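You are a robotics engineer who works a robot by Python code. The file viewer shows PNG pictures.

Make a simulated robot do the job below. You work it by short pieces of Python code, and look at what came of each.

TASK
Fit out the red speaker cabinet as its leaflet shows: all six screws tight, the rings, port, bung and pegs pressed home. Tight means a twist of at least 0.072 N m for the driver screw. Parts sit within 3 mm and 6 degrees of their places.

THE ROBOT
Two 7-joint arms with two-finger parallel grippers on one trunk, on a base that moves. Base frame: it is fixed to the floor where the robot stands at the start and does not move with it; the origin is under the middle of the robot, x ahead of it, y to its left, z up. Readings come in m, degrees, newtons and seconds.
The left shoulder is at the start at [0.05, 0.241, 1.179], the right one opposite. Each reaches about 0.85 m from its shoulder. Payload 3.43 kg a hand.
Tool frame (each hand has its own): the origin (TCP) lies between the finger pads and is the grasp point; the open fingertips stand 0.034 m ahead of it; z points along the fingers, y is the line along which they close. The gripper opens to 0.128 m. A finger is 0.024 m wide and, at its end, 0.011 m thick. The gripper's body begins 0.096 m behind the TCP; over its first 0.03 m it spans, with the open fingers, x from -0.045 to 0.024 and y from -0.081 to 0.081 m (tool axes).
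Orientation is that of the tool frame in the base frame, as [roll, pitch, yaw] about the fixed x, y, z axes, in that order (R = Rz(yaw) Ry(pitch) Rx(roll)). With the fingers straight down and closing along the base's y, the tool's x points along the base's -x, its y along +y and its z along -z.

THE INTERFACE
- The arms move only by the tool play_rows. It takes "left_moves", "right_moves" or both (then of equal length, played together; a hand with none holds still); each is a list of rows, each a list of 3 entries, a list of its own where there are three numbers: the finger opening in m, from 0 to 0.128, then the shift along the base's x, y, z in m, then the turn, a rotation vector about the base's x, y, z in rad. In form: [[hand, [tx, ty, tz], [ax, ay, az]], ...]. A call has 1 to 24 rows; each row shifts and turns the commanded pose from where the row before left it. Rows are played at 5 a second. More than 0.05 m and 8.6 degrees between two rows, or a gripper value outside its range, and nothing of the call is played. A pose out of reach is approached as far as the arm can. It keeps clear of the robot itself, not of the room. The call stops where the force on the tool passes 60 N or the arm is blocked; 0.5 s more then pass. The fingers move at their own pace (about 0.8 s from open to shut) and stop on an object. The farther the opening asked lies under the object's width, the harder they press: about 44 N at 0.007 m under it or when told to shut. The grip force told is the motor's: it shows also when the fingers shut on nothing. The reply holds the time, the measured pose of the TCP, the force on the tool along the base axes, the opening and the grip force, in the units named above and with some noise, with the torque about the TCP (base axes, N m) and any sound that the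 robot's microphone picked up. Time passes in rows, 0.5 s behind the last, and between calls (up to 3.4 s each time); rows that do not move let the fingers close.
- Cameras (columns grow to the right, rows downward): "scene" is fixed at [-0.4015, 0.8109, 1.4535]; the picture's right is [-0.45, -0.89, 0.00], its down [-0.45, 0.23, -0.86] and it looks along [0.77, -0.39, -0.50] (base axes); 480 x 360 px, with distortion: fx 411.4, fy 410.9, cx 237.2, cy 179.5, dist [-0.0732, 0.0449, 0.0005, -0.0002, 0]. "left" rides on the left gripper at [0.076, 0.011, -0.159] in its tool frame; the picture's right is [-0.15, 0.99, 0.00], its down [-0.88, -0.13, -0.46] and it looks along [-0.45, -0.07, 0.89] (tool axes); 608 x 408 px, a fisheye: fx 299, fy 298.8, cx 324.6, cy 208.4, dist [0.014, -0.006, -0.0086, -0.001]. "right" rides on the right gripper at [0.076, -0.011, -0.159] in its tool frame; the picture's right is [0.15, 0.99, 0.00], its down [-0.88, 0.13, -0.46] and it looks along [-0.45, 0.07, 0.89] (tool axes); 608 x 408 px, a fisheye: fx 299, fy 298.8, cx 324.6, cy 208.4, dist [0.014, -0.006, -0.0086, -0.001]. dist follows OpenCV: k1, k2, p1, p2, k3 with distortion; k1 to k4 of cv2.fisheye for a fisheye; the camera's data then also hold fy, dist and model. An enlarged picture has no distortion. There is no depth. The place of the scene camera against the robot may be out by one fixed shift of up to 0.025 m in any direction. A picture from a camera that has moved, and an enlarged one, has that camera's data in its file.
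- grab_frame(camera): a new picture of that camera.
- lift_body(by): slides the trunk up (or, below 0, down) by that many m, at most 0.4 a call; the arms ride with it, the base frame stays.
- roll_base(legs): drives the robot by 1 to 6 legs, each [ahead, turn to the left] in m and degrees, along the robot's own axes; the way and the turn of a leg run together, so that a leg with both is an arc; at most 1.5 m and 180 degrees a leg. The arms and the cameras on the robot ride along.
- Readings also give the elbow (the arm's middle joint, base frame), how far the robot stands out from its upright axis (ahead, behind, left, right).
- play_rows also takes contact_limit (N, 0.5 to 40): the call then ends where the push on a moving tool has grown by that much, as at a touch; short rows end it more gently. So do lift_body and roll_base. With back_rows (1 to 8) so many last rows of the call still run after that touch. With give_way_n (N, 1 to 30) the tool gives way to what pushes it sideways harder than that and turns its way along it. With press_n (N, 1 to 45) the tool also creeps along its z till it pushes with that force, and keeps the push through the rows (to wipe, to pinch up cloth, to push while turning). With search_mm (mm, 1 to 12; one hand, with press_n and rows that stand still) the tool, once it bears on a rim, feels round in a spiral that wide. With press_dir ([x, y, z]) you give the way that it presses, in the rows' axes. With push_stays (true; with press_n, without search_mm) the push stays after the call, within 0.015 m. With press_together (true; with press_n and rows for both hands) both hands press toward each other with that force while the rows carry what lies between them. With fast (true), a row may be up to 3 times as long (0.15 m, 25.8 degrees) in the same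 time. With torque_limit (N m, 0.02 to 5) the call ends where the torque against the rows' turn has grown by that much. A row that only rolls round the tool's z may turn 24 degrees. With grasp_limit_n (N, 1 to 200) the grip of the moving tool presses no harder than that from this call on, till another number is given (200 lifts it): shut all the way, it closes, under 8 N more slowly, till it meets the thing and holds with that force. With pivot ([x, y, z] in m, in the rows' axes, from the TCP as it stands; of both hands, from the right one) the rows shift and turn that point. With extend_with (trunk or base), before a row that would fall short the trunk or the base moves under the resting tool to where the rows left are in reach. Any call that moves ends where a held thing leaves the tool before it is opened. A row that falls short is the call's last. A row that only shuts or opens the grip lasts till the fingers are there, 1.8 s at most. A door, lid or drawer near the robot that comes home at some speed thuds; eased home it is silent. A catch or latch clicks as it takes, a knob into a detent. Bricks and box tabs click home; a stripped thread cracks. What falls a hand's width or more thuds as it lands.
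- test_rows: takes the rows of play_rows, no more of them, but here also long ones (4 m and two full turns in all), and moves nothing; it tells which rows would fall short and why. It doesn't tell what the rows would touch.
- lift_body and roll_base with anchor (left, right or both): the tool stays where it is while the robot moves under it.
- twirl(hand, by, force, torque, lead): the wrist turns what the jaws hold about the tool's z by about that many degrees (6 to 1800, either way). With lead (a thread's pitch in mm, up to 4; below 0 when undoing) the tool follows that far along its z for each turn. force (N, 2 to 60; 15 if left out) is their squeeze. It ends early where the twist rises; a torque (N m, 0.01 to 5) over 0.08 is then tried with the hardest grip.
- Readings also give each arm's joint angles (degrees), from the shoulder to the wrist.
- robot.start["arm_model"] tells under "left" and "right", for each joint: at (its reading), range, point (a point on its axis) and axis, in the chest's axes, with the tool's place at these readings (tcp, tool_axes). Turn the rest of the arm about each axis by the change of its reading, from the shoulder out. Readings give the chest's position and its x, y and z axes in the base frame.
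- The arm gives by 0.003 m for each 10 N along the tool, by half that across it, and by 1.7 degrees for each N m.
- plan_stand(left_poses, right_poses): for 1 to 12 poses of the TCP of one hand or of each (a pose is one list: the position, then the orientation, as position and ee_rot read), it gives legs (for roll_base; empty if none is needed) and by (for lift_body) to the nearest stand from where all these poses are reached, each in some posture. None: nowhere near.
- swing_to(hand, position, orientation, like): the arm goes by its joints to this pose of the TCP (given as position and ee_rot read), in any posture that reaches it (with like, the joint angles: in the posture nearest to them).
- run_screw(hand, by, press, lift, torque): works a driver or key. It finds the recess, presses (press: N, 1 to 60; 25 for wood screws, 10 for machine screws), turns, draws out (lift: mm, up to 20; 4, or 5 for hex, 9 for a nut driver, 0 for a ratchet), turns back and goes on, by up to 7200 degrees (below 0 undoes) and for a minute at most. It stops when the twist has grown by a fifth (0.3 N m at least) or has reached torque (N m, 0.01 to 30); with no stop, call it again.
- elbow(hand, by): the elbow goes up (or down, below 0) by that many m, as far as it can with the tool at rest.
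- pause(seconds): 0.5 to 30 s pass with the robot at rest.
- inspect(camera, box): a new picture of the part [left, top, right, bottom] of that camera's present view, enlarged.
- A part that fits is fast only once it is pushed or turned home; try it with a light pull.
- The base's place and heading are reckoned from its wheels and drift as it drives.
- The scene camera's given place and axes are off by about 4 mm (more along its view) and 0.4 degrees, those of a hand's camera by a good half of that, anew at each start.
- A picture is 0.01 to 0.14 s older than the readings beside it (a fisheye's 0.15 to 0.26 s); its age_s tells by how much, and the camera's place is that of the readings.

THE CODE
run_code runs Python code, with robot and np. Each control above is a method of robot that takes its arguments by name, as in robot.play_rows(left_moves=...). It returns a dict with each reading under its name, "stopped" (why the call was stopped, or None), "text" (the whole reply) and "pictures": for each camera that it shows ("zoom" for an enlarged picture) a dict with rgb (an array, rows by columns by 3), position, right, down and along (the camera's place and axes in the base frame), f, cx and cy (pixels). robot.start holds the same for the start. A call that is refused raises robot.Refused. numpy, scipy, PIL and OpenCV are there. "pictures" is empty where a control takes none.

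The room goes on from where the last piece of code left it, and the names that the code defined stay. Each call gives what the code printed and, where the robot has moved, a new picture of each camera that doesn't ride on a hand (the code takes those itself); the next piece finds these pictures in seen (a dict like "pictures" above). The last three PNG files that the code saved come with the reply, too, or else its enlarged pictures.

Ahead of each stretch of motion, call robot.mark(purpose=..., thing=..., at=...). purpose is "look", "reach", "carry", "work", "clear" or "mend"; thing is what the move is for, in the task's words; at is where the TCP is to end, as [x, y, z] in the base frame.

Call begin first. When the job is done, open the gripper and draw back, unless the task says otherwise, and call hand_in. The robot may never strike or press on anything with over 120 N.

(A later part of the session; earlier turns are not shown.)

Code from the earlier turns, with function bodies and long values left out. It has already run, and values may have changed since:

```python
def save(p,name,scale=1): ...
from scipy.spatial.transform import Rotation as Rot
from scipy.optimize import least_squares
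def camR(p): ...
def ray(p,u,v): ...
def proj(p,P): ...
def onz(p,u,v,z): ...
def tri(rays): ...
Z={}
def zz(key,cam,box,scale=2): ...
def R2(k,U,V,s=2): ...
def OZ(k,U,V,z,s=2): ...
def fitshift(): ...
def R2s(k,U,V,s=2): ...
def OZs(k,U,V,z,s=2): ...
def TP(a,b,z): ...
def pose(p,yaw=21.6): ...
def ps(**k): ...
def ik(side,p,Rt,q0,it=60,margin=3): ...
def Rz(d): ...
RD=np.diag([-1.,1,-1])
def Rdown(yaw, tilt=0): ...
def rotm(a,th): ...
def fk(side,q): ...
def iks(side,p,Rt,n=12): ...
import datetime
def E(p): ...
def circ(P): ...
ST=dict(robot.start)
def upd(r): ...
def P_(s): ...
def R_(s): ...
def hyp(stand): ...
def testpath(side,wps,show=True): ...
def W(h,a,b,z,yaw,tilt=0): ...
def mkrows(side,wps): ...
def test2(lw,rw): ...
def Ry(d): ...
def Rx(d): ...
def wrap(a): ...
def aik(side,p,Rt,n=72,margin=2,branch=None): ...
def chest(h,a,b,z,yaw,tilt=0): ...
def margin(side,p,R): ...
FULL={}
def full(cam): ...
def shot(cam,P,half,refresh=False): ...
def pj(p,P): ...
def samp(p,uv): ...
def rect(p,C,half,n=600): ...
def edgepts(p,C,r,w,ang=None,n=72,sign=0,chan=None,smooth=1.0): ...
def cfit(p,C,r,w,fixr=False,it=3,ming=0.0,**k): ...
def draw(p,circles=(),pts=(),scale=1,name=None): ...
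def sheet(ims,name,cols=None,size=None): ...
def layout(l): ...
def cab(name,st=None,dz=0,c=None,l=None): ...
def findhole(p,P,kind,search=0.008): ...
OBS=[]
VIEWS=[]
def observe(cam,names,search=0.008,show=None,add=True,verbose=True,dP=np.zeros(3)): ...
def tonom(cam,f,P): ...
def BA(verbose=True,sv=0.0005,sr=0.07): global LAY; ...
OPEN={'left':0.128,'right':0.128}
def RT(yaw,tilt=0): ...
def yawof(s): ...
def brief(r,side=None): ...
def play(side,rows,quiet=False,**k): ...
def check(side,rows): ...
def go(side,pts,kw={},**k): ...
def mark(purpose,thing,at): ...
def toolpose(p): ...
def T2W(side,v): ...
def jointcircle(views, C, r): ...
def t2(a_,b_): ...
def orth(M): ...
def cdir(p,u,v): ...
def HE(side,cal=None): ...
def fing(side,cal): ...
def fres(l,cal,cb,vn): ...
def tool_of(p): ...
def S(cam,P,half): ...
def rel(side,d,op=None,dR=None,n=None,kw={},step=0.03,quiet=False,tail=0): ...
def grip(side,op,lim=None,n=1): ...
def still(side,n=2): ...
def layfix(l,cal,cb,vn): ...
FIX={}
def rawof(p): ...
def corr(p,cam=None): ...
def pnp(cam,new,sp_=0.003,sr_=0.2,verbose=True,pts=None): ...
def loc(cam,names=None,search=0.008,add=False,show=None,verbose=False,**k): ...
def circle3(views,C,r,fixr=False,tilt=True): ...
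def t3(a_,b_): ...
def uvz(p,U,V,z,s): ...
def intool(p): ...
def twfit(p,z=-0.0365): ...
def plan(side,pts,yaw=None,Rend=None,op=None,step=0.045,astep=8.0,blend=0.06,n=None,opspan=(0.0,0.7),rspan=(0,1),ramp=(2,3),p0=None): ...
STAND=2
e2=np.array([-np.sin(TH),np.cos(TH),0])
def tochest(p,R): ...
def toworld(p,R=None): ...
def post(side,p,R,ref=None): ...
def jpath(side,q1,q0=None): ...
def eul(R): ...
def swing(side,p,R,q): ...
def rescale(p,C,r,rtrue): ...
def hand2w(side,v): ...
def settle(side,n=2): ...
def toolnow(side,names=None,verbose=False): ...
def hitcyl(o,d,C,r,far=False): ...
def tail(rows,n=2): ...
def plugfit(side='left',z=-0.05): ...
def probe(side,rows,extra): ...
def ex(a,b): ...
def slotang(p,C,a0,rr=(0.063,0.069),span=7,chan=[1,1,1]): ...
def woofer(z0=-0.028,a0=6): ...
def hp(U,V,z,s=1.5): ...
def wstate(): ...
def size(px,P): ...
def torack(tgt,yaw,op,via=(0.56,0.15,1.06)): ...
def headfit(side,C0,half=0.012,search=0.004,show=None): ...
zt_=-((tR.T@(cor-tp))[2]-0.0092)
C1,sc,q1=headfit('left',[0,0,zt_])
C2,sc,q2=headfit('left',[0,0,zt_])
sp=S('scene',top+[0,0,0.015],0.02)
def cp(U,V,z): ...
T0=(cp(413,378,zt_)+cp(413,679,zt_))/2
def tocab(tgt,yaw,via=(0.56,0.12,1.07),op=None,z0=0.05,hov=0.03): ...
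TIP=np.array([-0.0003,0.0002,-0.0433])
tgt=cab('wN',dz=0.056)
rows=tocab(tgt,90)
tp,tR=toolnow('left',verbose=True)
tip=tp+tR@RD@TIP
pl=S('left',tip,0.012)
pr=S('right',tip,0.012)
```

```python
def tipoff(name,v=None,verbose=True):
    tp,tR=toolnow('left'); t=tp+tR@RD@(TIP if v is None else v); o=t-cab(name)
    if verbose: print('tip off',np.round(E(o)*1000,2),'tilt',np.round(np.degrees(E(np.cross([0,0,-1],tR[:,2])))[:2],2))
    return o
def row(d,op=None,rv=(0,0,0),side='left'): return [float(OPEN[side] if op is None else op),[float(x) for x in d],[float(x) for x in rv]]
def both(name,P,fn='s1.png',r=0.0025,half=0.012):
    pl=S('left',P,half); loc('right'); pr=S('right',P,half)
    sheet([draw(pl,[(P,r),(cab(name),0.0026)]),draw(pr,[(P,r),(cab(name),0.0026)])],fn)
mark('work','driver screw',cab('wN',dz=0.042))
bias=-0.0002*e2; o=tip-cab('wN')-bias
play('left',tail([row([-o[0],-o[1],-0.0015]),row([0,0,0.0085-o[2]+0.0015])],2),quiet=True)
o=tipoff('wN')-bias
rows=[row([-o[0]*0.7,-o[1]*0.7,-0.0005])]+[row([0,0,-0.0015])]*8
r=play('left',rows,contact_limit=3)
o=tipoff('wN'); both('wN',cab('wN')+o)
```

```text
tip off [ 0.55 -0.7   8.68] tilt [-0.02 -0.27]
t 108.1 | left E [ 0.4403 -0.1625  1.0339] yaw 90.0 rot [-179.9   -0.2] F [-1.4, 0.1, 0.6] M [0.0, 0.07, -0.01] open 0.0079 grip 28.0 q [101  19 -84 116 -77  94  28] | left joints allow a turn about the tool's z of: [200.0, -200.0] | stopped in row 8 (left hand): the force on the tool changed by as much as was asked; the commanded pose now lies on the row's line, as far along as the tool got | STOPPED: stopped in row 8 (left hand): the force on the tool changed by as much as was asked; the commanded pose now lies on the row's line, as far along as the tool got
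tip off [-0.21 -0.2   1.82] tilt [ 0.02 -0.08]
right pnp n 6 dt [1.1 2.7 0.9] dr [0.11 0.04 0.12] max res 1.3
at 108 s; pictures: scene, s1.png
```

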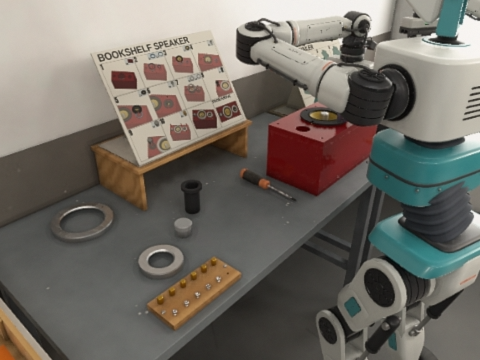

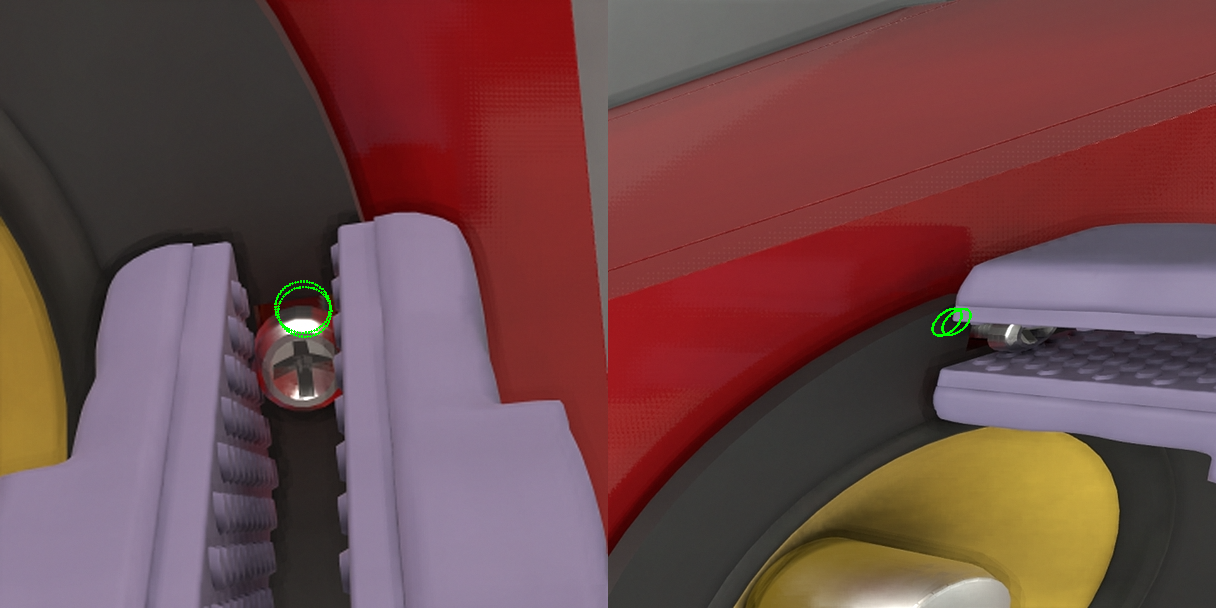

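```python
r=play('left',still('left',4),press_n=4); print(r['text'].split('chest axes')[1][60:])
o=tipoff('wN')
r=play('left',[row([0,0,0],rv=(0,0,-np.radians(22)))]*8+still('left',2),press_n=4); print(r['text'].split('chest axes')[1][60:])
o=tipoff('wN'); both('wN',cab('wN')+o)
```

```text
t 109.1 | left E [ 0.4404 -0.1625  1.0339] yaw 89.9 rot [180.   -0.2] F [-3.4, 0.5, 6.7] M [-0.02, 0.09, 0.0] open 0.0079 grip 27.4 q [101  20 -84 115 -77  94  27] | left_mean force: [-3.02, -0.47, 4.19] | right_mean force: [-0.08, 0.1, -2.54] | left joints allow a turn about the tool's z of: [200.0, -200.0]
0005, -0.0002, 1.0]]
tip off [-0.21 -0.2   1.93] tilt [ 0.05 -0.02]
t 111.5 | left E [ 0.4401 -0.1647  1.034 ] yaw -86.3 rot [-179.8    0.3] F [-3.1, -2.6, 5.8] M [-0.05, 0.07, 0.01] open 0.0079 grip 28.1 q [  90   17  -74  115  -83  104 -147] | left_mean force: [-1.78, -3.3, 3.4] | right_mean force: [-0.16, 0.02, -2.76] | left joints allow a turn about the tool's z of: [20.0, -360.0]
0005, -0.0004, 1.0]]
tip off [0.27 0.15 1.16] tilt [-0.42  0.41]
right pnp n 6 dt [ 1.3  2.  -0.9] dr [0.13 0.14 0.08] max res 1.4
at 112 s; pictures: scene, s1.png
```

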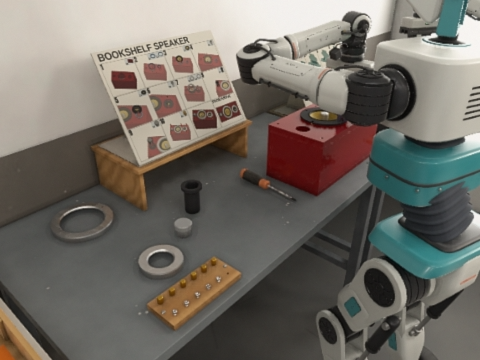

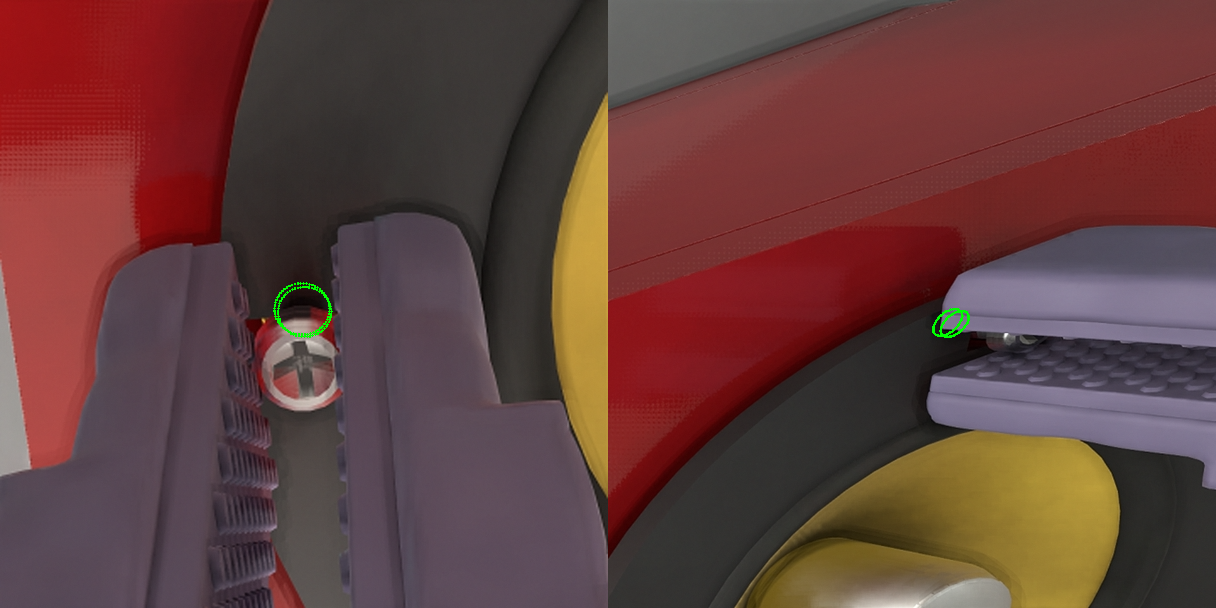

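```python
def mf(r,side='left'): return np.array(r[side+'_mean force']) if side+'_mean force' in r else np.array(r[side+'_ft_force'])
print([k for k in r.keys() if 'mean' in k])
r=play('left',tail([row([0,0,0.0013])]*2,3))
o=tipoff('wN')
loc('right'); pr=S('right',cab('wN',dz=0.012),0.012); draw(pr,scale=5).crop((1300,1250,2300,1950)).save('s1.png'); Z['pr']=pr
```

```text
['left_mean force', 'right_mean force']
t 112.6 | left E [ 0.4402 -0.1647  1.034 ] yaw -86.1 rot [-179.7    0.2] F [-2.8, -3.7, -3.0] M [-0.12, 0.07, -0.03] open 0.0079 grip 27.7 q [  93   18  -76  115  -81  102 -147] | left_mean force: [-2.43, -3.57, -3.11] | right_mean force: [0.2, 0.17, -2.67] | left joints allow a turn about the tool's z of: [20.0, -360.0]
tip off [0.28 0.16 1.2 ] tilt [-0.41  0.3 ]
right pnp n 6 dt [ 0.8  2.4 -0.3] dr [0.1  0.14 0.1 ] max res 1.6
at 113 s; pictures: scene, s1.png
```

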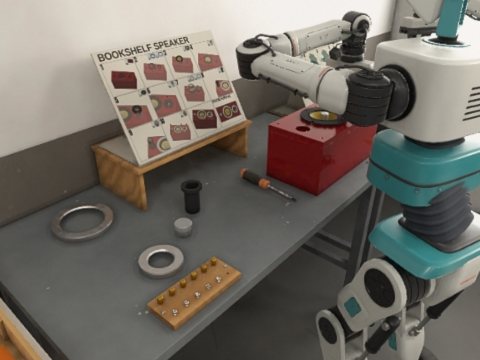

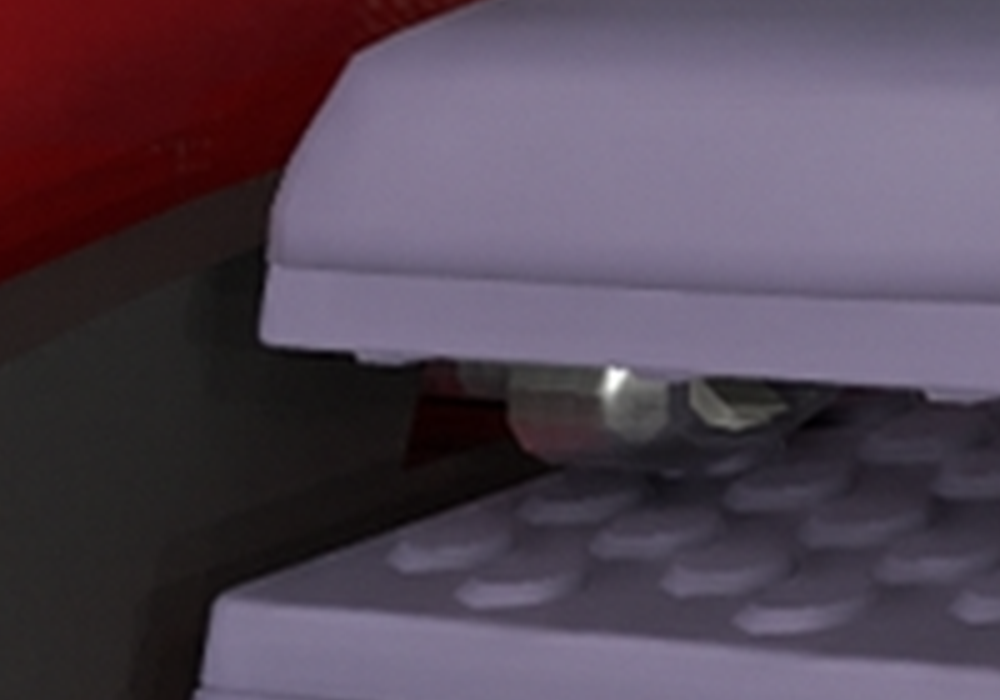

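```python
Fm=mf(r); d=np.array([Fm[0]*0.00015,Fm[1]*0.00015,0.0013])
play('left',[row([0,0,0],op=0.0165),row(d,op=0.0165)],quiet=True)
o=tipoff('wN',v=np.array([0,0,-0.034]))
def twirl(**k):
    r=upd(robot.twirl(hand='left',**k)); FULL.clear(); brief(r,'left'); OPEN['left']=round(float(ST['left_opening']),4); return r
r=twirl(by=1080,force=15,lead=0.8,torque=0.06)
o=tipoff('wN',v=np.array([0,0,-0.034])); 
pl=S('left',cab('wN',dz=0.012),0.012); loc('right'); pr=S('right',cab('wN',dz=0.012),0.012)
sheet([draw(pl,[(cab('wN',dz=0.0132),0.0036)]),draw(pr,[(cab('wN',dz=0.0132),0.0036)])],'s1.png')
```

```text
tip off [ 0.63  1.33 11.35] tilt [-0.71  0.41]
t 177.5 | left E [ 0.4414 -0.164   1.0358] yaw -86.2 rot [-179.5   -0.3] F [0.6, -0.3, -0.2] M [0.03, 0.01, 0.0] open 0.0146 grip 0.0 q [  86   16  -69  115  -84  109 -146] | left_mean force: [-0.08, -0.1, 0.03] | right_mean force: [0.25, -0.15, -2.61] | fingers rolled: 1080.0 | strokes: 7
tip off [ 0.27  0.53 11.34] tilt [-0.46  0.54]
right pnp n 6 dt [ 0.5  1.2 -0.9] dr [0.1  0.18 0.1 ] max res 1.2
at 178 s; pictures: scene, s1.png
```

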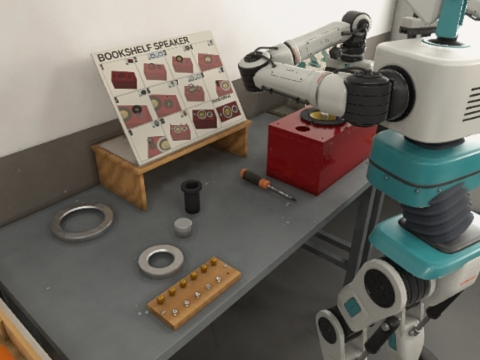

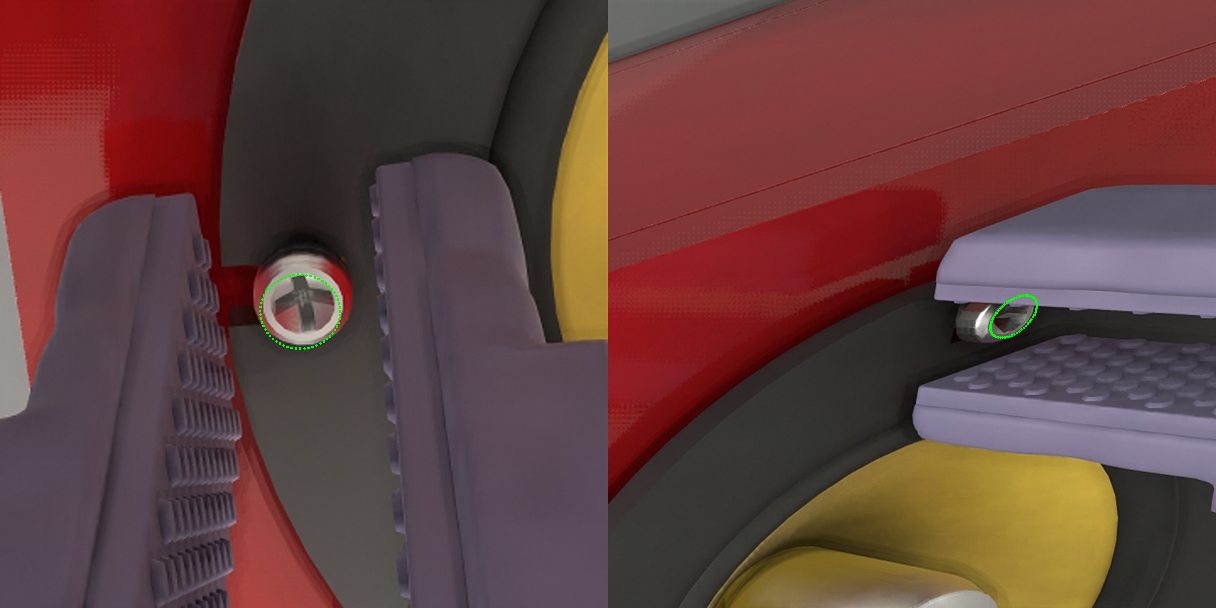

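```python
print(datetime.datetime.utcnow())
FTIP=np.array([0,0,-0.034])
def headtop(name,h0,cams=('left',),r=0.0036,show=None):
    """height of the head's top over the face, from the far rim of the head (axis known)"""
    out=[];ims=[]
    for cam in cams:
        if cam=='right': loc('right')
        A=cab(name); p=S(cam,A+[0,0,h0],0.012); u=A-p['position']; az_=np.degrees(np.arctan2(u[1],u[0])); k=np.hypot(*u[:2])/abs(u[2]+h0)
        Q,g=edgepts(p,A+[0,0,h0],r,0.0013,ang=az_+np.arange(-35,36,5.),chan=[0,1,0],sign=-1,smooth=0.8)
        dr=np.median(np.hypot(*(Q-A)[:,:2].T)-r)/0.93; out.append(h0+dr/k); ims.append(draw(p,[(A+[0,0,out[-1]],r)],scale=2).crop((408,408,808,808)))
    if show: sheet(ims,show)
    return np.array(out)
print(headtop('wN',0.0128,('left','right'),show='s2.png'))
def stroke_back(deg,d=(0,0,0),op=0.015):
    n=int(np.ceil(deg/23.5)); d=np.array(d,float)
    return play('left',[row(d/n,op=op,rv=(0,0,np.radians(deg/n))) for i in range(n)],quiet=True)
def stroke_fwd(deg,per=23.5,lim=0.06,pitch=0.0008):
    n=int(np.ceil(deg/per)); return play('left',[row([0,0,-pitch*deg/360/n],rv=(0,0,-np.radians(deg/n))) for i in range(n)],torque_limit=lim)
o=tipoff('wN',v=FTIP)
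stroke_back(282,d=[-o[0]*0.7,-o[1]*0.7,0.0097-o[2]])
o=tipoff('wN',v=FTIP)
play('left',[row([0,0,0],op=0.001)],grasp_limit_n=25)
r=stroke_fwd(270)
o=tipoff('wN',v=FTIP); print(headtop('wN',0.0122,('left',),show='s1.png'))
```

```text
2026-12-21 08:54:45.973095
right pnp n 6 dt [ 0.6  1.4 -0.6] dr [0.06 0.21 0.1 ] max res 1.2
[0.0122 0.0127]
tip off [0.2  1.56 1.68] tilt [-8.17  0.54]
tip off [ 1.72 -1.49 20.53] tilt [0.47 0.11]
t 181.4 | left E [ 0.4422 -0.1655  1.0437] yaw -163.8 rot [-179.4    0. ] F [-0.6, 1.2, 1.6] M [0.01, -0.01, 0.0] open 0.0000 grip 9.9 q [118  18 -99 114 -65  81 128] | left_mean force: [0.04, 0.17, -0.06] | right_mean force: [0.06, 0.21, -2.88] | left joints allow a turn about the tool's z of: [300.0, -90.0]
t 184.3 | left E [ 0.4397 -0.1645  1.0432] yaw -74.4 rot [-179.5   -0.2] F [0.1, -0.8, 0.0] M [0.0, 0.02, 0.0] open 0.0000 grip 10.4 q [  97   18  -78  114  -78   99 -136] | left joints allow a turn about the tool's z of: [30.0, -360.0]
Traceback (most recent call last):
  File "code87", line 3, in tipoff
    tp,tR=toolnow('left'); t=tp+tR@RD@(TIP if v is None else v); o=t-cab(name)
          ~~~~~~~^^^^^^^^
  File "code58", line 4, in toolnow
    new=observe(side,names or allf,add=False,verbose=False); pnp(side,new,verbose=verbose); return tool_of(corr(FULL[side],side))
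                                                             ~~~^^^^^^^^^^^^^^^^^^^^^^^^^^
  File "code32", line 20, in pnp
    s=least_squares(fn,np.zeros(6),loss='soft_l1',f_scale=2,x_scale=1e-3); x=s.x
  File "code32", line 18, in fn
    q=(P-p0-x[:3])@(Rot.from_rotvec(x[3:]).as_matrix()@R0); q/=np.linalg.norm(q,axis=1)[:,None]
       ~^~~
ValueError: operands could not be broadcast together with shapes (0,) (3,)
at 184 s; pictures: scene, s2.png
```

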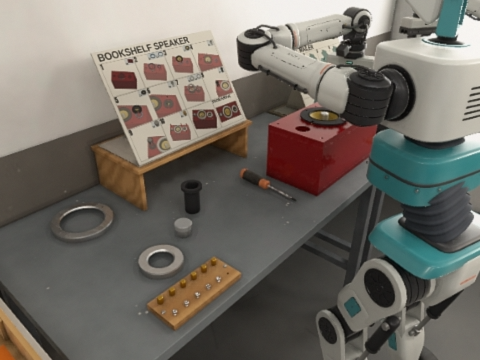

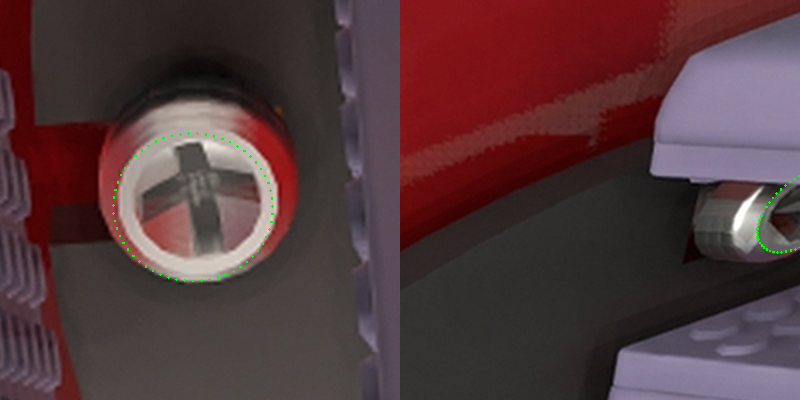

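```python
def observe(cam,names,search=0.006,show=None,add=False,verbose=False):
    f=full(cam); v=dict(cam=cam,st=STAND,pos=np.array(f['position']),R=orth(camR(f)),t=ST['time']); new=[]
    for nme in names:
        P=cab(nme); Pn=tonom(cam,f,P); uv=proj(f,Pn); qq=camR(f).T@(Pn-f['position'])
        if qq[2]<0.02 or not(8<uv[0]<f['rgb'].shape[1]-8 and 8<uv[1]<f['rgb'].shape[0]-8): continue
        ins=nme[0] in 'wt'
        try:
            p=corr(shot(cam,Pn,search+0.012)); C,rad,res,fr,sc=findhole(p,P,'ins' if ins else 'peg',search)
        except Exception as ex_: continue
        col=np.nanmean(samp(p,pj(p,C+0.0058*np.c_[np.cos(np.arange(8)*.785),np.sin(np.arange(8)*.785),np.zeros(8)])),0)
        good=sc>45 and fr>0.85 and res<0.08 and abs(rad-(0.00418 if ins else 0.00335))<0.00025 and col[0]>1.25*col[2]
        if verbose: print(nme,np.round(E(C-P)[:2]*1000,1),'r %.2f res %.2f fr %.2f sc %.0f'%(rad*1000,res,fr,sc),np.round(col),good)
        if good:
            q=np.linalg.inv(camR(p))@(C-p['position']); new.append((nme,q/np.linalg.norm(q)))
    if add and new: VIEWS.append(v); OBS.extend([(len(VIEWS)-1,n_,d) for n_,d in new])
    return new
def pnp(cam,new,sp_=0.002,sr_=0.2,verbose=True,minn=3):
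    f=FULL[cam]; FIX.pop(cam,None); g=corr(f,cam); p0=np.array(g['position']); R0=camR(g); new=list(new)
    while True:
        if len(new)<minn: raise RuntimeError('too few features: %s'%[n_ for n_,d in new])
        P=np.array([cab(n_) if isinstance(n_,str) else n_ for n_,d in new]); D=np.array([d for n_,d in new])
        def fn(x):
            q=(P-p0-x[:3])@(Rot.from_rotvec(x[3:]).as_matrix()@R0); q/=np.linalg.norm(q,axis=1)[:,None]
            return np.r_[((q-D)/0.0002).ravel(),x[:3]/sp_,x[3:]/np.radians(sr_)]
        s=least_squares(fn,np.zeros(6),x_scale=1e-3); x=s.x; rr=np.linalg.norm(s.fun[:-6].reshape(-1,3),axis=1)
        if rr.max()<4: break
        new.pop(int(rr.argmax()))
    if np.abs(s.fun[-6:]).max()>5: raise RuntimeError('pose too far from the readings %s'%x)
    FIX[cam]=(np.array(f['position']),p0+x[:3],Rot.from_rotvec(x[3:]).as_matrix()@R0,np.array(f['right']))
    if verbose: print(cam,[n_ for n_,d in new],'dt',np.round(x[:3]*1000,1),'dr',np.round(np.degrees(x[3:]),2),'res',rr.max().round(1))
    return x
FEAT=['tN','tF','p1N','p1F','p2N','p2F','p3N','p3F']
def loc(cam,names=None,search=0.006,add=False,verbose=False,**k):
    FIX.pop(cam,None); new=observe(cam,names or FEAT,search=search,add=add,verbose=verbose); pnp(cam,new,verbose=verbose,**k); return [n_ for n_,d in new]
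def toolnow(side,names=None,verbose=False,minn=3):
    FIX.pop(side,None); new=observe(side,names or FEAT,verbose=verbose); pnp(side,new,verbose=verbose,minn=minn); return tool_of(corr(FULL[side],side))
settle('left'); save(full('left'),'L.png',1.5)
tp,tR=toolnow('left',verbose=True,minn=2); o=tp+tR@RD@FTIP-cab('wN'); print(E(o)*1000,E(P_('left')-[0,0,0.034]-cab('wN'))*1000)
```

```text
tN [2.  2.3] r 4.42 res 0.31 fr 0.49 sc 2 [67. 63. 60.] False
tF [4.1 1.8] r 4.27 res 0.37 fr 0.41 sc 1 [71. 67. 64.] False
p1F [-0.4 -1.8] r 3.37 res 0.03 fr 1.00 sc 86 [133.  48.  46.] True
p2N [ 5.4 -1.3] r 2.06 res 0.29 fr 0.51 sc 4 [70. 60. 73.] False
p2F [-1.3 -1.1] r 3.39 res 0.02 fr 1.00 sc 108 [140.  62.  59.] True
p3N [1.1 3.4] r 2.72 res 0.16 fr 0.64 sc 1 [64. 61. 59.] False
p3F [-4.   3.7] r 2.25 res 0.25 fr 0.52 sc 25 [53. 49. 45.] False
left ['p1F', 'p2F'] dt [-0.3  1.3  0.5] dr [-0.05 -0.04  0.2 ] res 0.1
[-0.8921 -1.0752 20.5097] [-1.4878 -4.325  20.833 ]
at 185 s; pictures: scene, L.png
```

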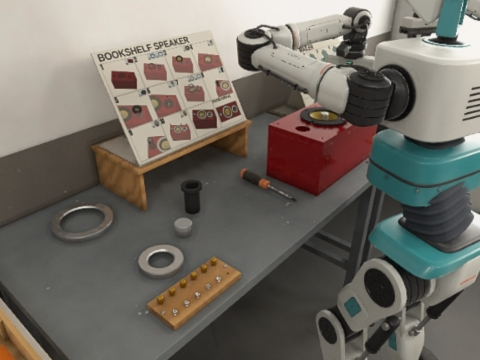

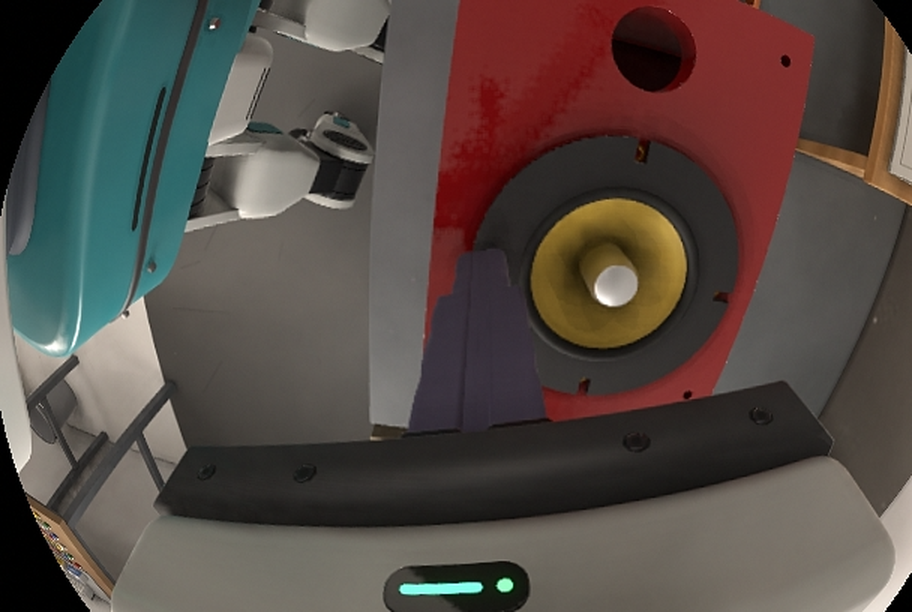

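```python
q=intool(Z['w3']); Cf_,rf_,_,_,_=cfit(q,np.array([0.0018,0,-0.0289]),0.072,0.002,chan=[1,0,0],sign=1,ang=6+np.r_[np.arange(98,172,1.5),np.arange(188,262,1.5),np.arange(-40,-8,1.5),np.arange(8,40,1.5)]); Cf_=rescale(q,Cf_,rf_,0.072)
for dz in (-0.002,-0.001,0):
    Cy,ry,res,fr,_=cfit(q,Cf_+[0,0,dz],0.0416,0.002,chan=[1,0.8,-1],sign=-1,n=120); print(dz,(Cy-Cf_)*1000,ry,res,fr)
loc('right'); pr=S('right',cab('W',dz=0.007),0.08); azr=np.degrees(np.arctan2(*(cab('W')-pr['position'])[1::-1]))
Cw,rw,res,fr,_=cfit(pr,cab('W',dz=0.007),0.072,0.002,fixr=True,chan=[1,0,0],sign=1,ang=azr+np.arange(-95,95,2.)); print('flange',E(Cw-cab('W'))*1000,res,fr)
for dz in (0.005,0.006,0.007):
    Cy,ry,res,fr,_=cfit(pr,cab('W',dz=dz),0.0416,0.003,chan=[1,0.8,-1],sign=-1,ang=azr+np.arange(-110,110,2.)); print(dz,E(Cy-cab('W'))*1000,ry,res,fr)
```

```text
-0.002 [-0.3564  0.0623 -2.    ] 0.04127762185495002 0.025494411645933523 0.9887640449438202
-0.001 [-0.7731  0.1269 -1.    ] 0.041057822307761865 0.02535786795648809 0.9887640449438202
0 [-1.1899  0.1915  0.    ] 0.0408380510889793 0.02571635223436175 0.9887640449438202
flange [1.1388 0.2812 7.    ] 0.027386923818262243 0.9772727272727273
0.005 [ 0.2996 -0.9055  5.    ] 0.041406510192465946 0.02150880013780665 1.0
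0.006 [-0.3885 -2.0368  6.    ] 0.0412594868579163 0.02156657113314142 1.0
0.007 [-1.0766 -3.1682  7.    ] 0.04111248710466658 0.021450827434019853 1.0
at 185 s; pictures: 1000_zoom.png, 1001_zoom.png, 1002_zoom.png
```

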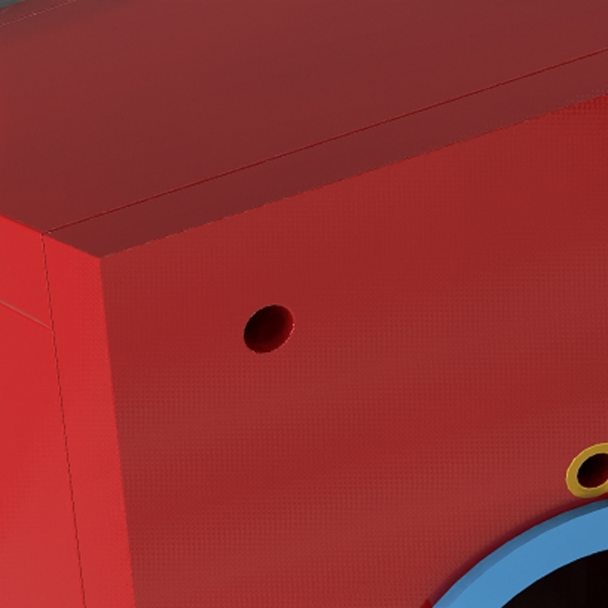

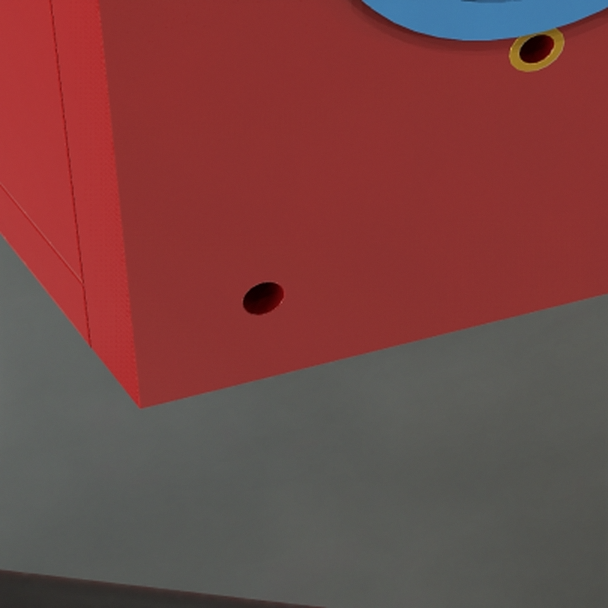

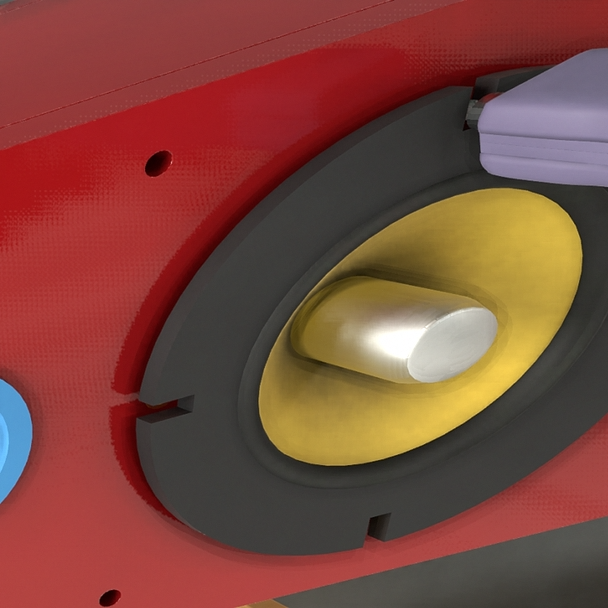

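```python
YC=[np.array([0.00065,-0.00035]),0.0046,0.04145]
def ycirc(cam):
    C=cab(tuple(YC[0]),dz=YC[1]); p=S(cam,C,0.05)
    az_=np.degrees(np.arctan2(*(C-p['position'])[1::-1])); el=np.degrees(np.arctan2(p['position'][2]-C[2],np.hypot(*(C-p['position'])[:2])))
    ang=np.arange(0,360,4.) if el>52 else az_+np.arange(-120,120,4.)
    Cy,ry,res,fr,Q=cfit(p,C,YC[2],0.005,chan=[1,0.8,-1],sign=-1,ang=ang,ming=3)
    Q=Q[np.abs(np.hypot(*(Q-Cy)[:,:2].T)-ry)<0.0002]
    if len(Q)<25 or abs(ry-YC[2])>0.002: return None
    D=(Q-p['position'])@camR(p); return C,D/np.linalg.norm(D,axis=1)[:,None]
def pnp(cam,new,sp_=0.002,sr_=0.2,verbose=True,minn=3,circ=None):
    f=FULL[cam]; FIX.pop(cam,None); g=corr(f,cam); p0=np.array(g['position']); R0=camR(g); new=list(new)
    while True:
        if len(new)+(2 if circ else 0)<minn: raise RuntimeError('too few features: %s'%[n_ for n_,d in new])
        P=np.array([cab(n_) if isinstance(n_,str) else n_ for n_,d in new]).reshape(-1,3); D=np.array([d for n_,d in new]).reshape(-1,3)
        def fn(x):
            Rm=Rot.from_rotvec(x[3:]).as_matrix()@R0; o=p0+x[:3]; q=(P-o)@Rm; q/=np.linalg.norm(q,axis=1)[:,None]; ex_=[]
            if circ:
                d=circ[1]@Rm.T; X=o+d*((circ[0][2]-o[2])/d[:,2])[:,None]; ex_=(np.hypot(*(X-circ[0])[:,:2].T)-YC[2])/0.0005
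            return np.r_[((q-D)/0.0002).ravel(),ex_,x[:3]/sp_,x[3:]/np.radians(sr_)]
        s=least_squares(fn,np.zeros(6),x_scale=1e-3); x=s.x; rr=np.linalg.norm(s.fun[:3*len(new)].reshape(-1,3),axis=1) if new else np.zeros(1)
        if rr.max()<4: break
        new.pop(int(rr.argmax()))
    if np.abs(s.fun[-6:]).max()>5: raise RuntimeError('pose too far from the readings %s'%x)
    FIX[cam]=(np.array(f['position']),p0+x[:3],Rot.from_rotvec(x[3:]).as_matrix()@R0,np.array(f['right']))
    if verbose: print(cam,[n_ for n_,d in new],'circ',bool(circ),'dt',np.round(x[:3]*1000,1),'dr',np.round(np.degrees(x[3:]),2),'res',rr.max().round(1))
    return x
def toolnow(side,names=None,verbose=False,minn=3):
    FIX.pop(side,None); new=observe(side,names or FEAT); c=None
    if len(new)<5:
        try: c=ycirc(side)
        except Exception: c=None
    pnp(side,new,verbose=verbose,minn=minn,circ=c); return tool_of(corr(FULL[side],side))
def tipoff(name,v=None,verbose=True):
    tp,tR=toolnow('left',verbose=verbose); t=tp+tR@RD@(TIP if v is None else v); o=t-cab(name)
    if verbose: print('   off',np.round(E(o)*1000,2),'tilt',np.round(np.degrees(E(np.cross([0,0,-1],tR[:,2])))[:2],2),'z by reading %.1f'%((P_('left')[2]+(TIP if v is None else v)[2]-cab(name)[2])*1000))
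    return o
o=tipoff('wN',v=FTIP)
assert abs(o[2]-0.0205)<0.001 and np.hypot(*o[:2])<0.003
mark('mend','driver screw',cab('wN',dz=0.0435))
d=np.array([-o[0],-o[1],0.0095-o[2]])
rows=[row(d*(1/8 if i>=3 and i<11 else 0),op=0.0155,rv=(0,0,np.radians(270/12))) for i in range(12)]
play('left',tail(rows,2))
o=tipoff('wN',v=FTIP); print(headtop('wN',0.0125,('left',),show='s1.png'))
```

```text
left ['p1F', 'p2F'] circ True dt [-0.4  2.5  0.3] dr [-0.24 -0.08  0.07] res 0.6
   off [-0.8  -0.56 20.53] tilt [-0.09  0.51] z by reading 20.8
t 187.7 | left E [ 0.4416 -0.1643  1.0323] yaw -164.0 rot [-179.4   -0.4] F [0.0, 1.5, -0.6] M [0.0, -0.02, 0.01] open 0.0150 grip 0.2 q [ 123   17 -105  114  -62   75  126] | left_mean force: [0.26, 0.27, 0.22] | right_mean force: [-0.22, -0.12, -2.49] | left joints allow a turn about the tool's z of: [300.0, -90.0]
Traceback (most recent call last):
  File "code94", line 44, in <module>
    o=tipoff('wN',v=FTIP); print(headtop('wN',0.0125,('left',),show='s1.png'))
  File "code94", line 35, in tipoff
    tp,tR=toolnow('left',verbose=verbose); t=tp+tR@RD@(TIP if v is None else v); o=t-cab(name)
          ~~~~~~~^^^^^^^^^^^^^^^^^^^^^^^^
  File "code94", line 33, in toolnow
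    pnp(side,new,verbose=verbose,minn=minn,circ=c); return tool_of(corr(FULL[side],side))
    ~~~^^^^^^^^^^^^^^^^^^^^^^^^^^^^^^^^^^^^^^^^^^^
  File "code94", line 24, in pnp
    if np.abs(s.fun[-6:]).max()>5: raise RuntimeError('pose too far from the readings %s'%x)
                                   ^^^^^^^^^^^^^^^^^^^^^^^^^^^^^^^^^^^^^^^^^^^^^^^^^^^^^^^^^
RuntimeError: pose too far from the readings [ 0.002  -0.0002 -0.0007 -0.0027  0.0022 -0.0207]
at 188 s; pictures: scene, 1017_zoom.png, 1018_zoom.png, 1019_zoom.png
```

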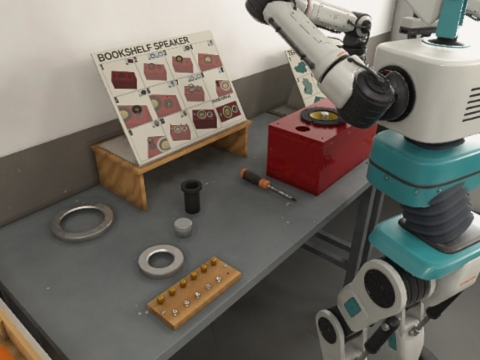

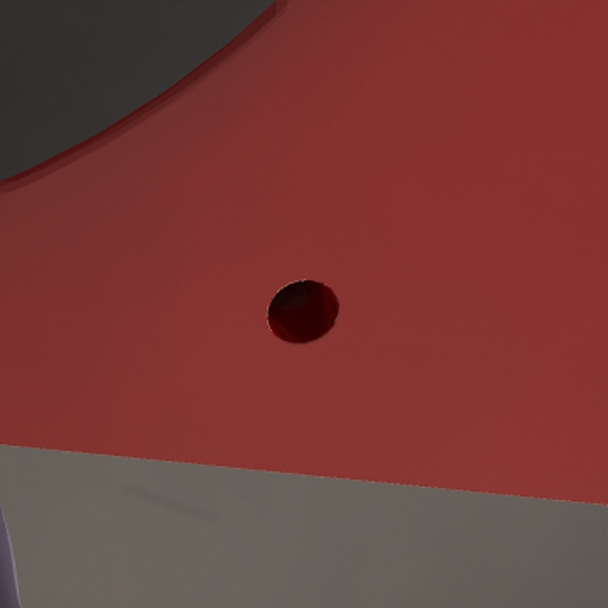

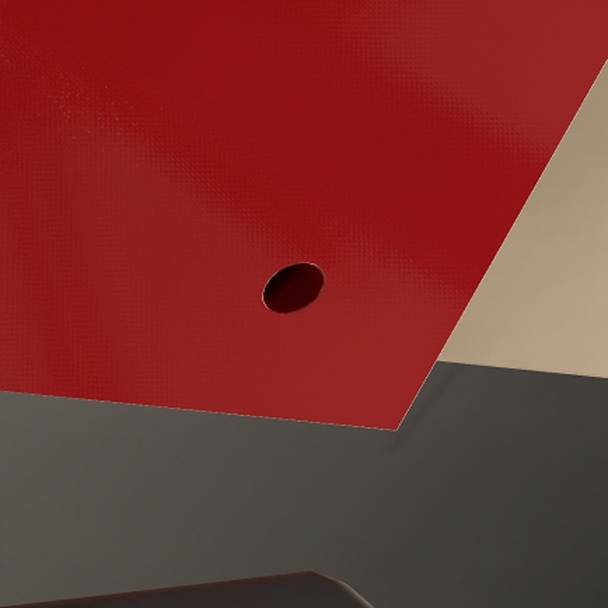

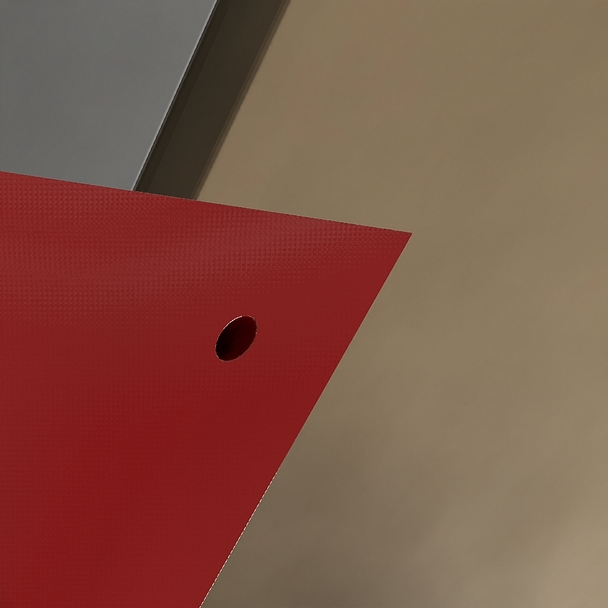

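```python
import inspect as _i
def pnp(cam,new,sp_=0.002,sr_=0.2,verbose=True,minn=3,circ=None):
    f=FULL[cam]; FIX.pop(cam,None); g=corr(f,cam); p0=np.array(g['position']); R0=camR(g); new=list(new); srv=np.radians([sr_,sr_,max(sr_,0.8)])
    while True:
        if len(new)+(2 if circ else 0)<minn: raise RuntimeError('too few features: %s'%[n_ for n_,d in new])
        P=np.array([cab(n_) if isinstance(n_,str) else n_ for n_,d in new]).reshape(-1,3); D=np.array([d for n_,d in new]).reshape(-1,3)
        def fn(x):
            Rm=Rot.from_rotvec(x[3:]).as_matrix()@R0; o=p0+x[:3]; q=(P-o)@Rm; q/=np.linalg.norm(q,axis=1)[:,None]; ex_=[]
            if circ:
                d=circ[1]@Rm.T; X=o+d*((circ[0][2]-o[2])/d[:,2])[:,None]; ex_=(np.hypot(*(X-circ[0])[:,:2].T)-YC[2])/0.0005
            return np.r_[((q-D)/0.0002).ravel(),ex_,x[:3]/sp_,x[3:]/srv]
        s=least_squares(fn,np.zeros(6),x_scale=1e-3); x=s.x; rr=np.linalg.norm(s.fun[:3*len(new)].reshape(-1,3),axis=1) if new else np.zeros(1)
        if rr.max()<4: break
        new.pop(int(rr.argmax()))
    if np.abs(s.fun[-6:]).max()>5: raise RuntimeError('pose too far from the readings %s'%x)
    FIX[cam]=(np.array(f['position']),p0+x[:3],Rot.from_rotvec(x[3:]).as_matrix()@R0,np.array(f['right']))
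    if verbose: print(cam,[n_ for n_,d in new],'circ',bool(circ),'dt',np.round(x[:3]*1000,1),'dr',np.round(np.degrees(x[3:]),2),'res',rr.max().round(1))
    return x
o=tipoff('wN',v=FTIP); print(headtop('wN',0.0125,('left','right'),show='s1.png'))
pl=S('left',cab('wN',dz=0.012),0.012); pr=S('right',cab('wN',dz=0.012),0.012); tp,tR=tool_of(pl)
cs=[tp+tR@np.array([sx*0.012,sy*0.008,0.034]) for sx in(1,-1) for sy in (1,-1)]
sheet([draw(pl,pts=cs),draw(pr,pts=cs)],'s2.png')
```

```text
left ['tN', 'tF', 'p1N', 'p2N', 'p3N', 'p3F'] circ False dt [ 2.  -0.3 -0.7] dr [-0.15  0.13 -1.19] res 0.9
   off [ 1.74 -0.66  9.54] tilt [ 0.54 -0.08] z by reading 9.4
[0.0125 0.0127]
at 188 s; pictures: s1.png, s2.png
```

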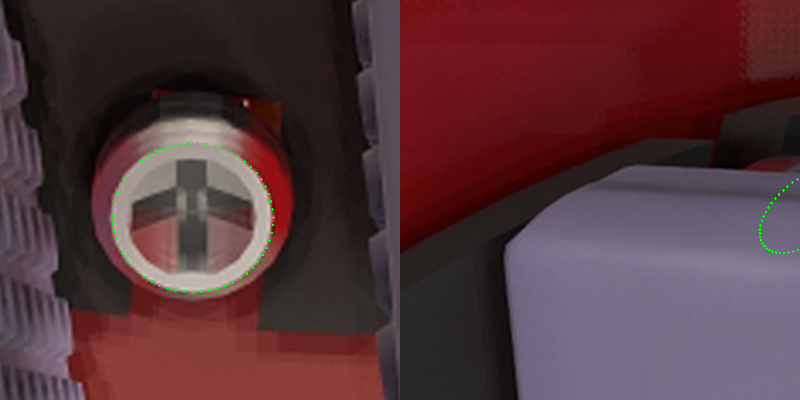

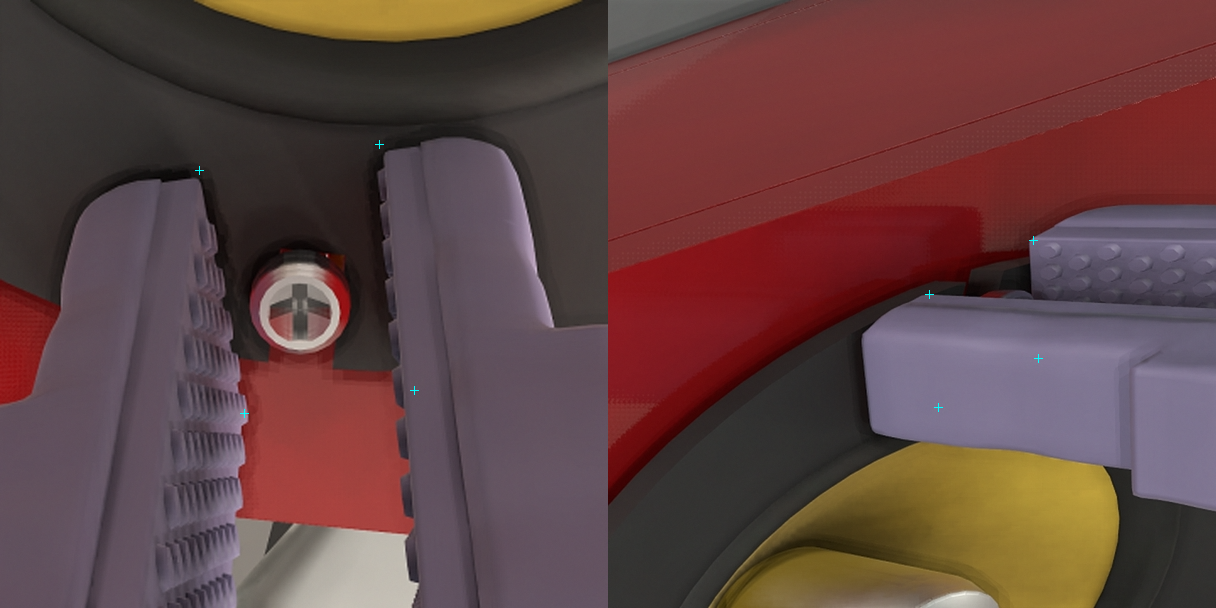

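```python
mark('work','driver screw',cab('wN',dz=0.0425))
play('left',[row([-o[0]*0.8,-o[1]*0.8,0],op=0.015),row([0,0,0],op=0.001)],grasp_limit_n=25)
r=stroke_fwd(270)
r=play('left',still('left',3)); 
o=tipoff('wN',v=FTIP); print(headtop('wN',0.012,('left','right'),show='s1.png'))
```

```text
t 189.0 | left E [ 0.4409 -0.1653  1.0323] yaw -164.2 rot [-179.6    0. ] F [0.2, -0.3, 0.5] M [0.06, 0.07, 0.03] open 0.0076 grip 33.3 q [ 123   17 -105  115  -62   75  126] | left joints allow a turn about the tool's z of: [300.0, -90.0]
t 191.8 | left E [ 0.4415 -0.1653  1.0321] yaw -74.3 rot [-179.9   -0.3] F [2.6, 1.0, -0.2] M [0.05, -0.05, -0.01] open 0.0076 grip 33.7 q [  97   18  -80  115  -79   98 -136] | left joints allow a turn about the tool's z of: [30.0, -360.0]
t 192.5 | left E [ 0.4415 -0.1653  1.0321] yaw -74.3 rot [-180.    -0.2] F [2.6, 1.3, -0.4] M [0.1, -0.06, 0.02] open 0.0076 grip 34.5 q [  97   18  -80  115  -79   98 -136] | left_mean force: [2.45, 1.19, -0.25] | right_mean force: [-0.03, -0.09, -2.79] | left joints allow a turn about the tool's z of: [30.0, -360.0]
left ['p1F'] circ True dt [-0.2  1.  -0.8] dr [-0.08 -0.06 -0.02] res 0.1
   off [0.02 0.65 8.87] tilt [-0.03  0.21] z by reading 9.2
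[0.0115 0.0122]
at 193 s; pictures: scene, s1.png
```

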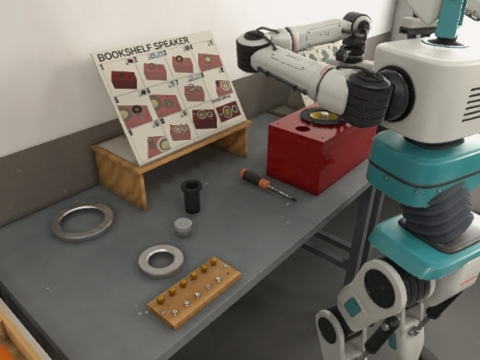

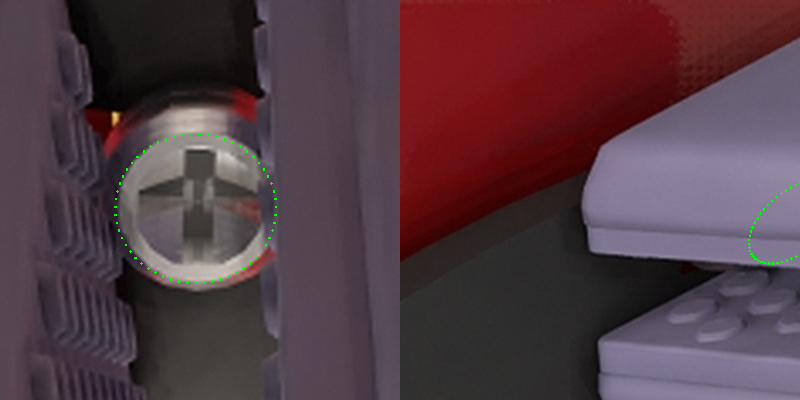

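```python
r=twirl(by=720,force=25,lead=0.8,torque=0.11); print(r['text'].split('chest axes')[1][60:])
o=tipoff('wN',v=FTIP); print(headtop('wN',0.0115,('left','right'),show='s1.png'))
pl=S('left',cab('wN',dz=0.011),0.012); pr=S('right',cab('wN',dz=0.011),0.012); sheet([draw(pl),draw(pr)],'s2.png')
```

```text
t 242.9 | left E [ 0.4421 -0.1651  1.0314] yaw -19.0 rot [179.8  -0.4] F [0.5, 0.1, 0.2] M [0.01, -0.05, 0.0] open 0.0346 grip 0.0 q [ 93  18 -76 114 -81 102 -80] | left_mean force: [-0.39, 0.08, 0.09] | right_mean force: [-0.18, 0.08, -2.64] | fingers rolled: 298.0 | strokes: 5 | stopped: the twist at the wrist rose to the torque asked for | STOPPED: the twist at the wrist rose to the torque asked for
0002, -0.0001, 1.0]]
fingers rolled: 298.0
strokes: 5
stopped: the twist at the wrist rose to the torque asked for
left ['tN', 'p1N', 'p1F', 'p2N', 'p3N'] circ False dt [ 0.5  0.5 -0.4] dr [0.07 0.   0.18] res 1.5
   off [ 0.24 -0.18  8.61] tilt [0.3  0.24] z by reading 8.5
[0.0113 0.011 ]
at 243 s; pictures: scene, s1.png, s2.png
```

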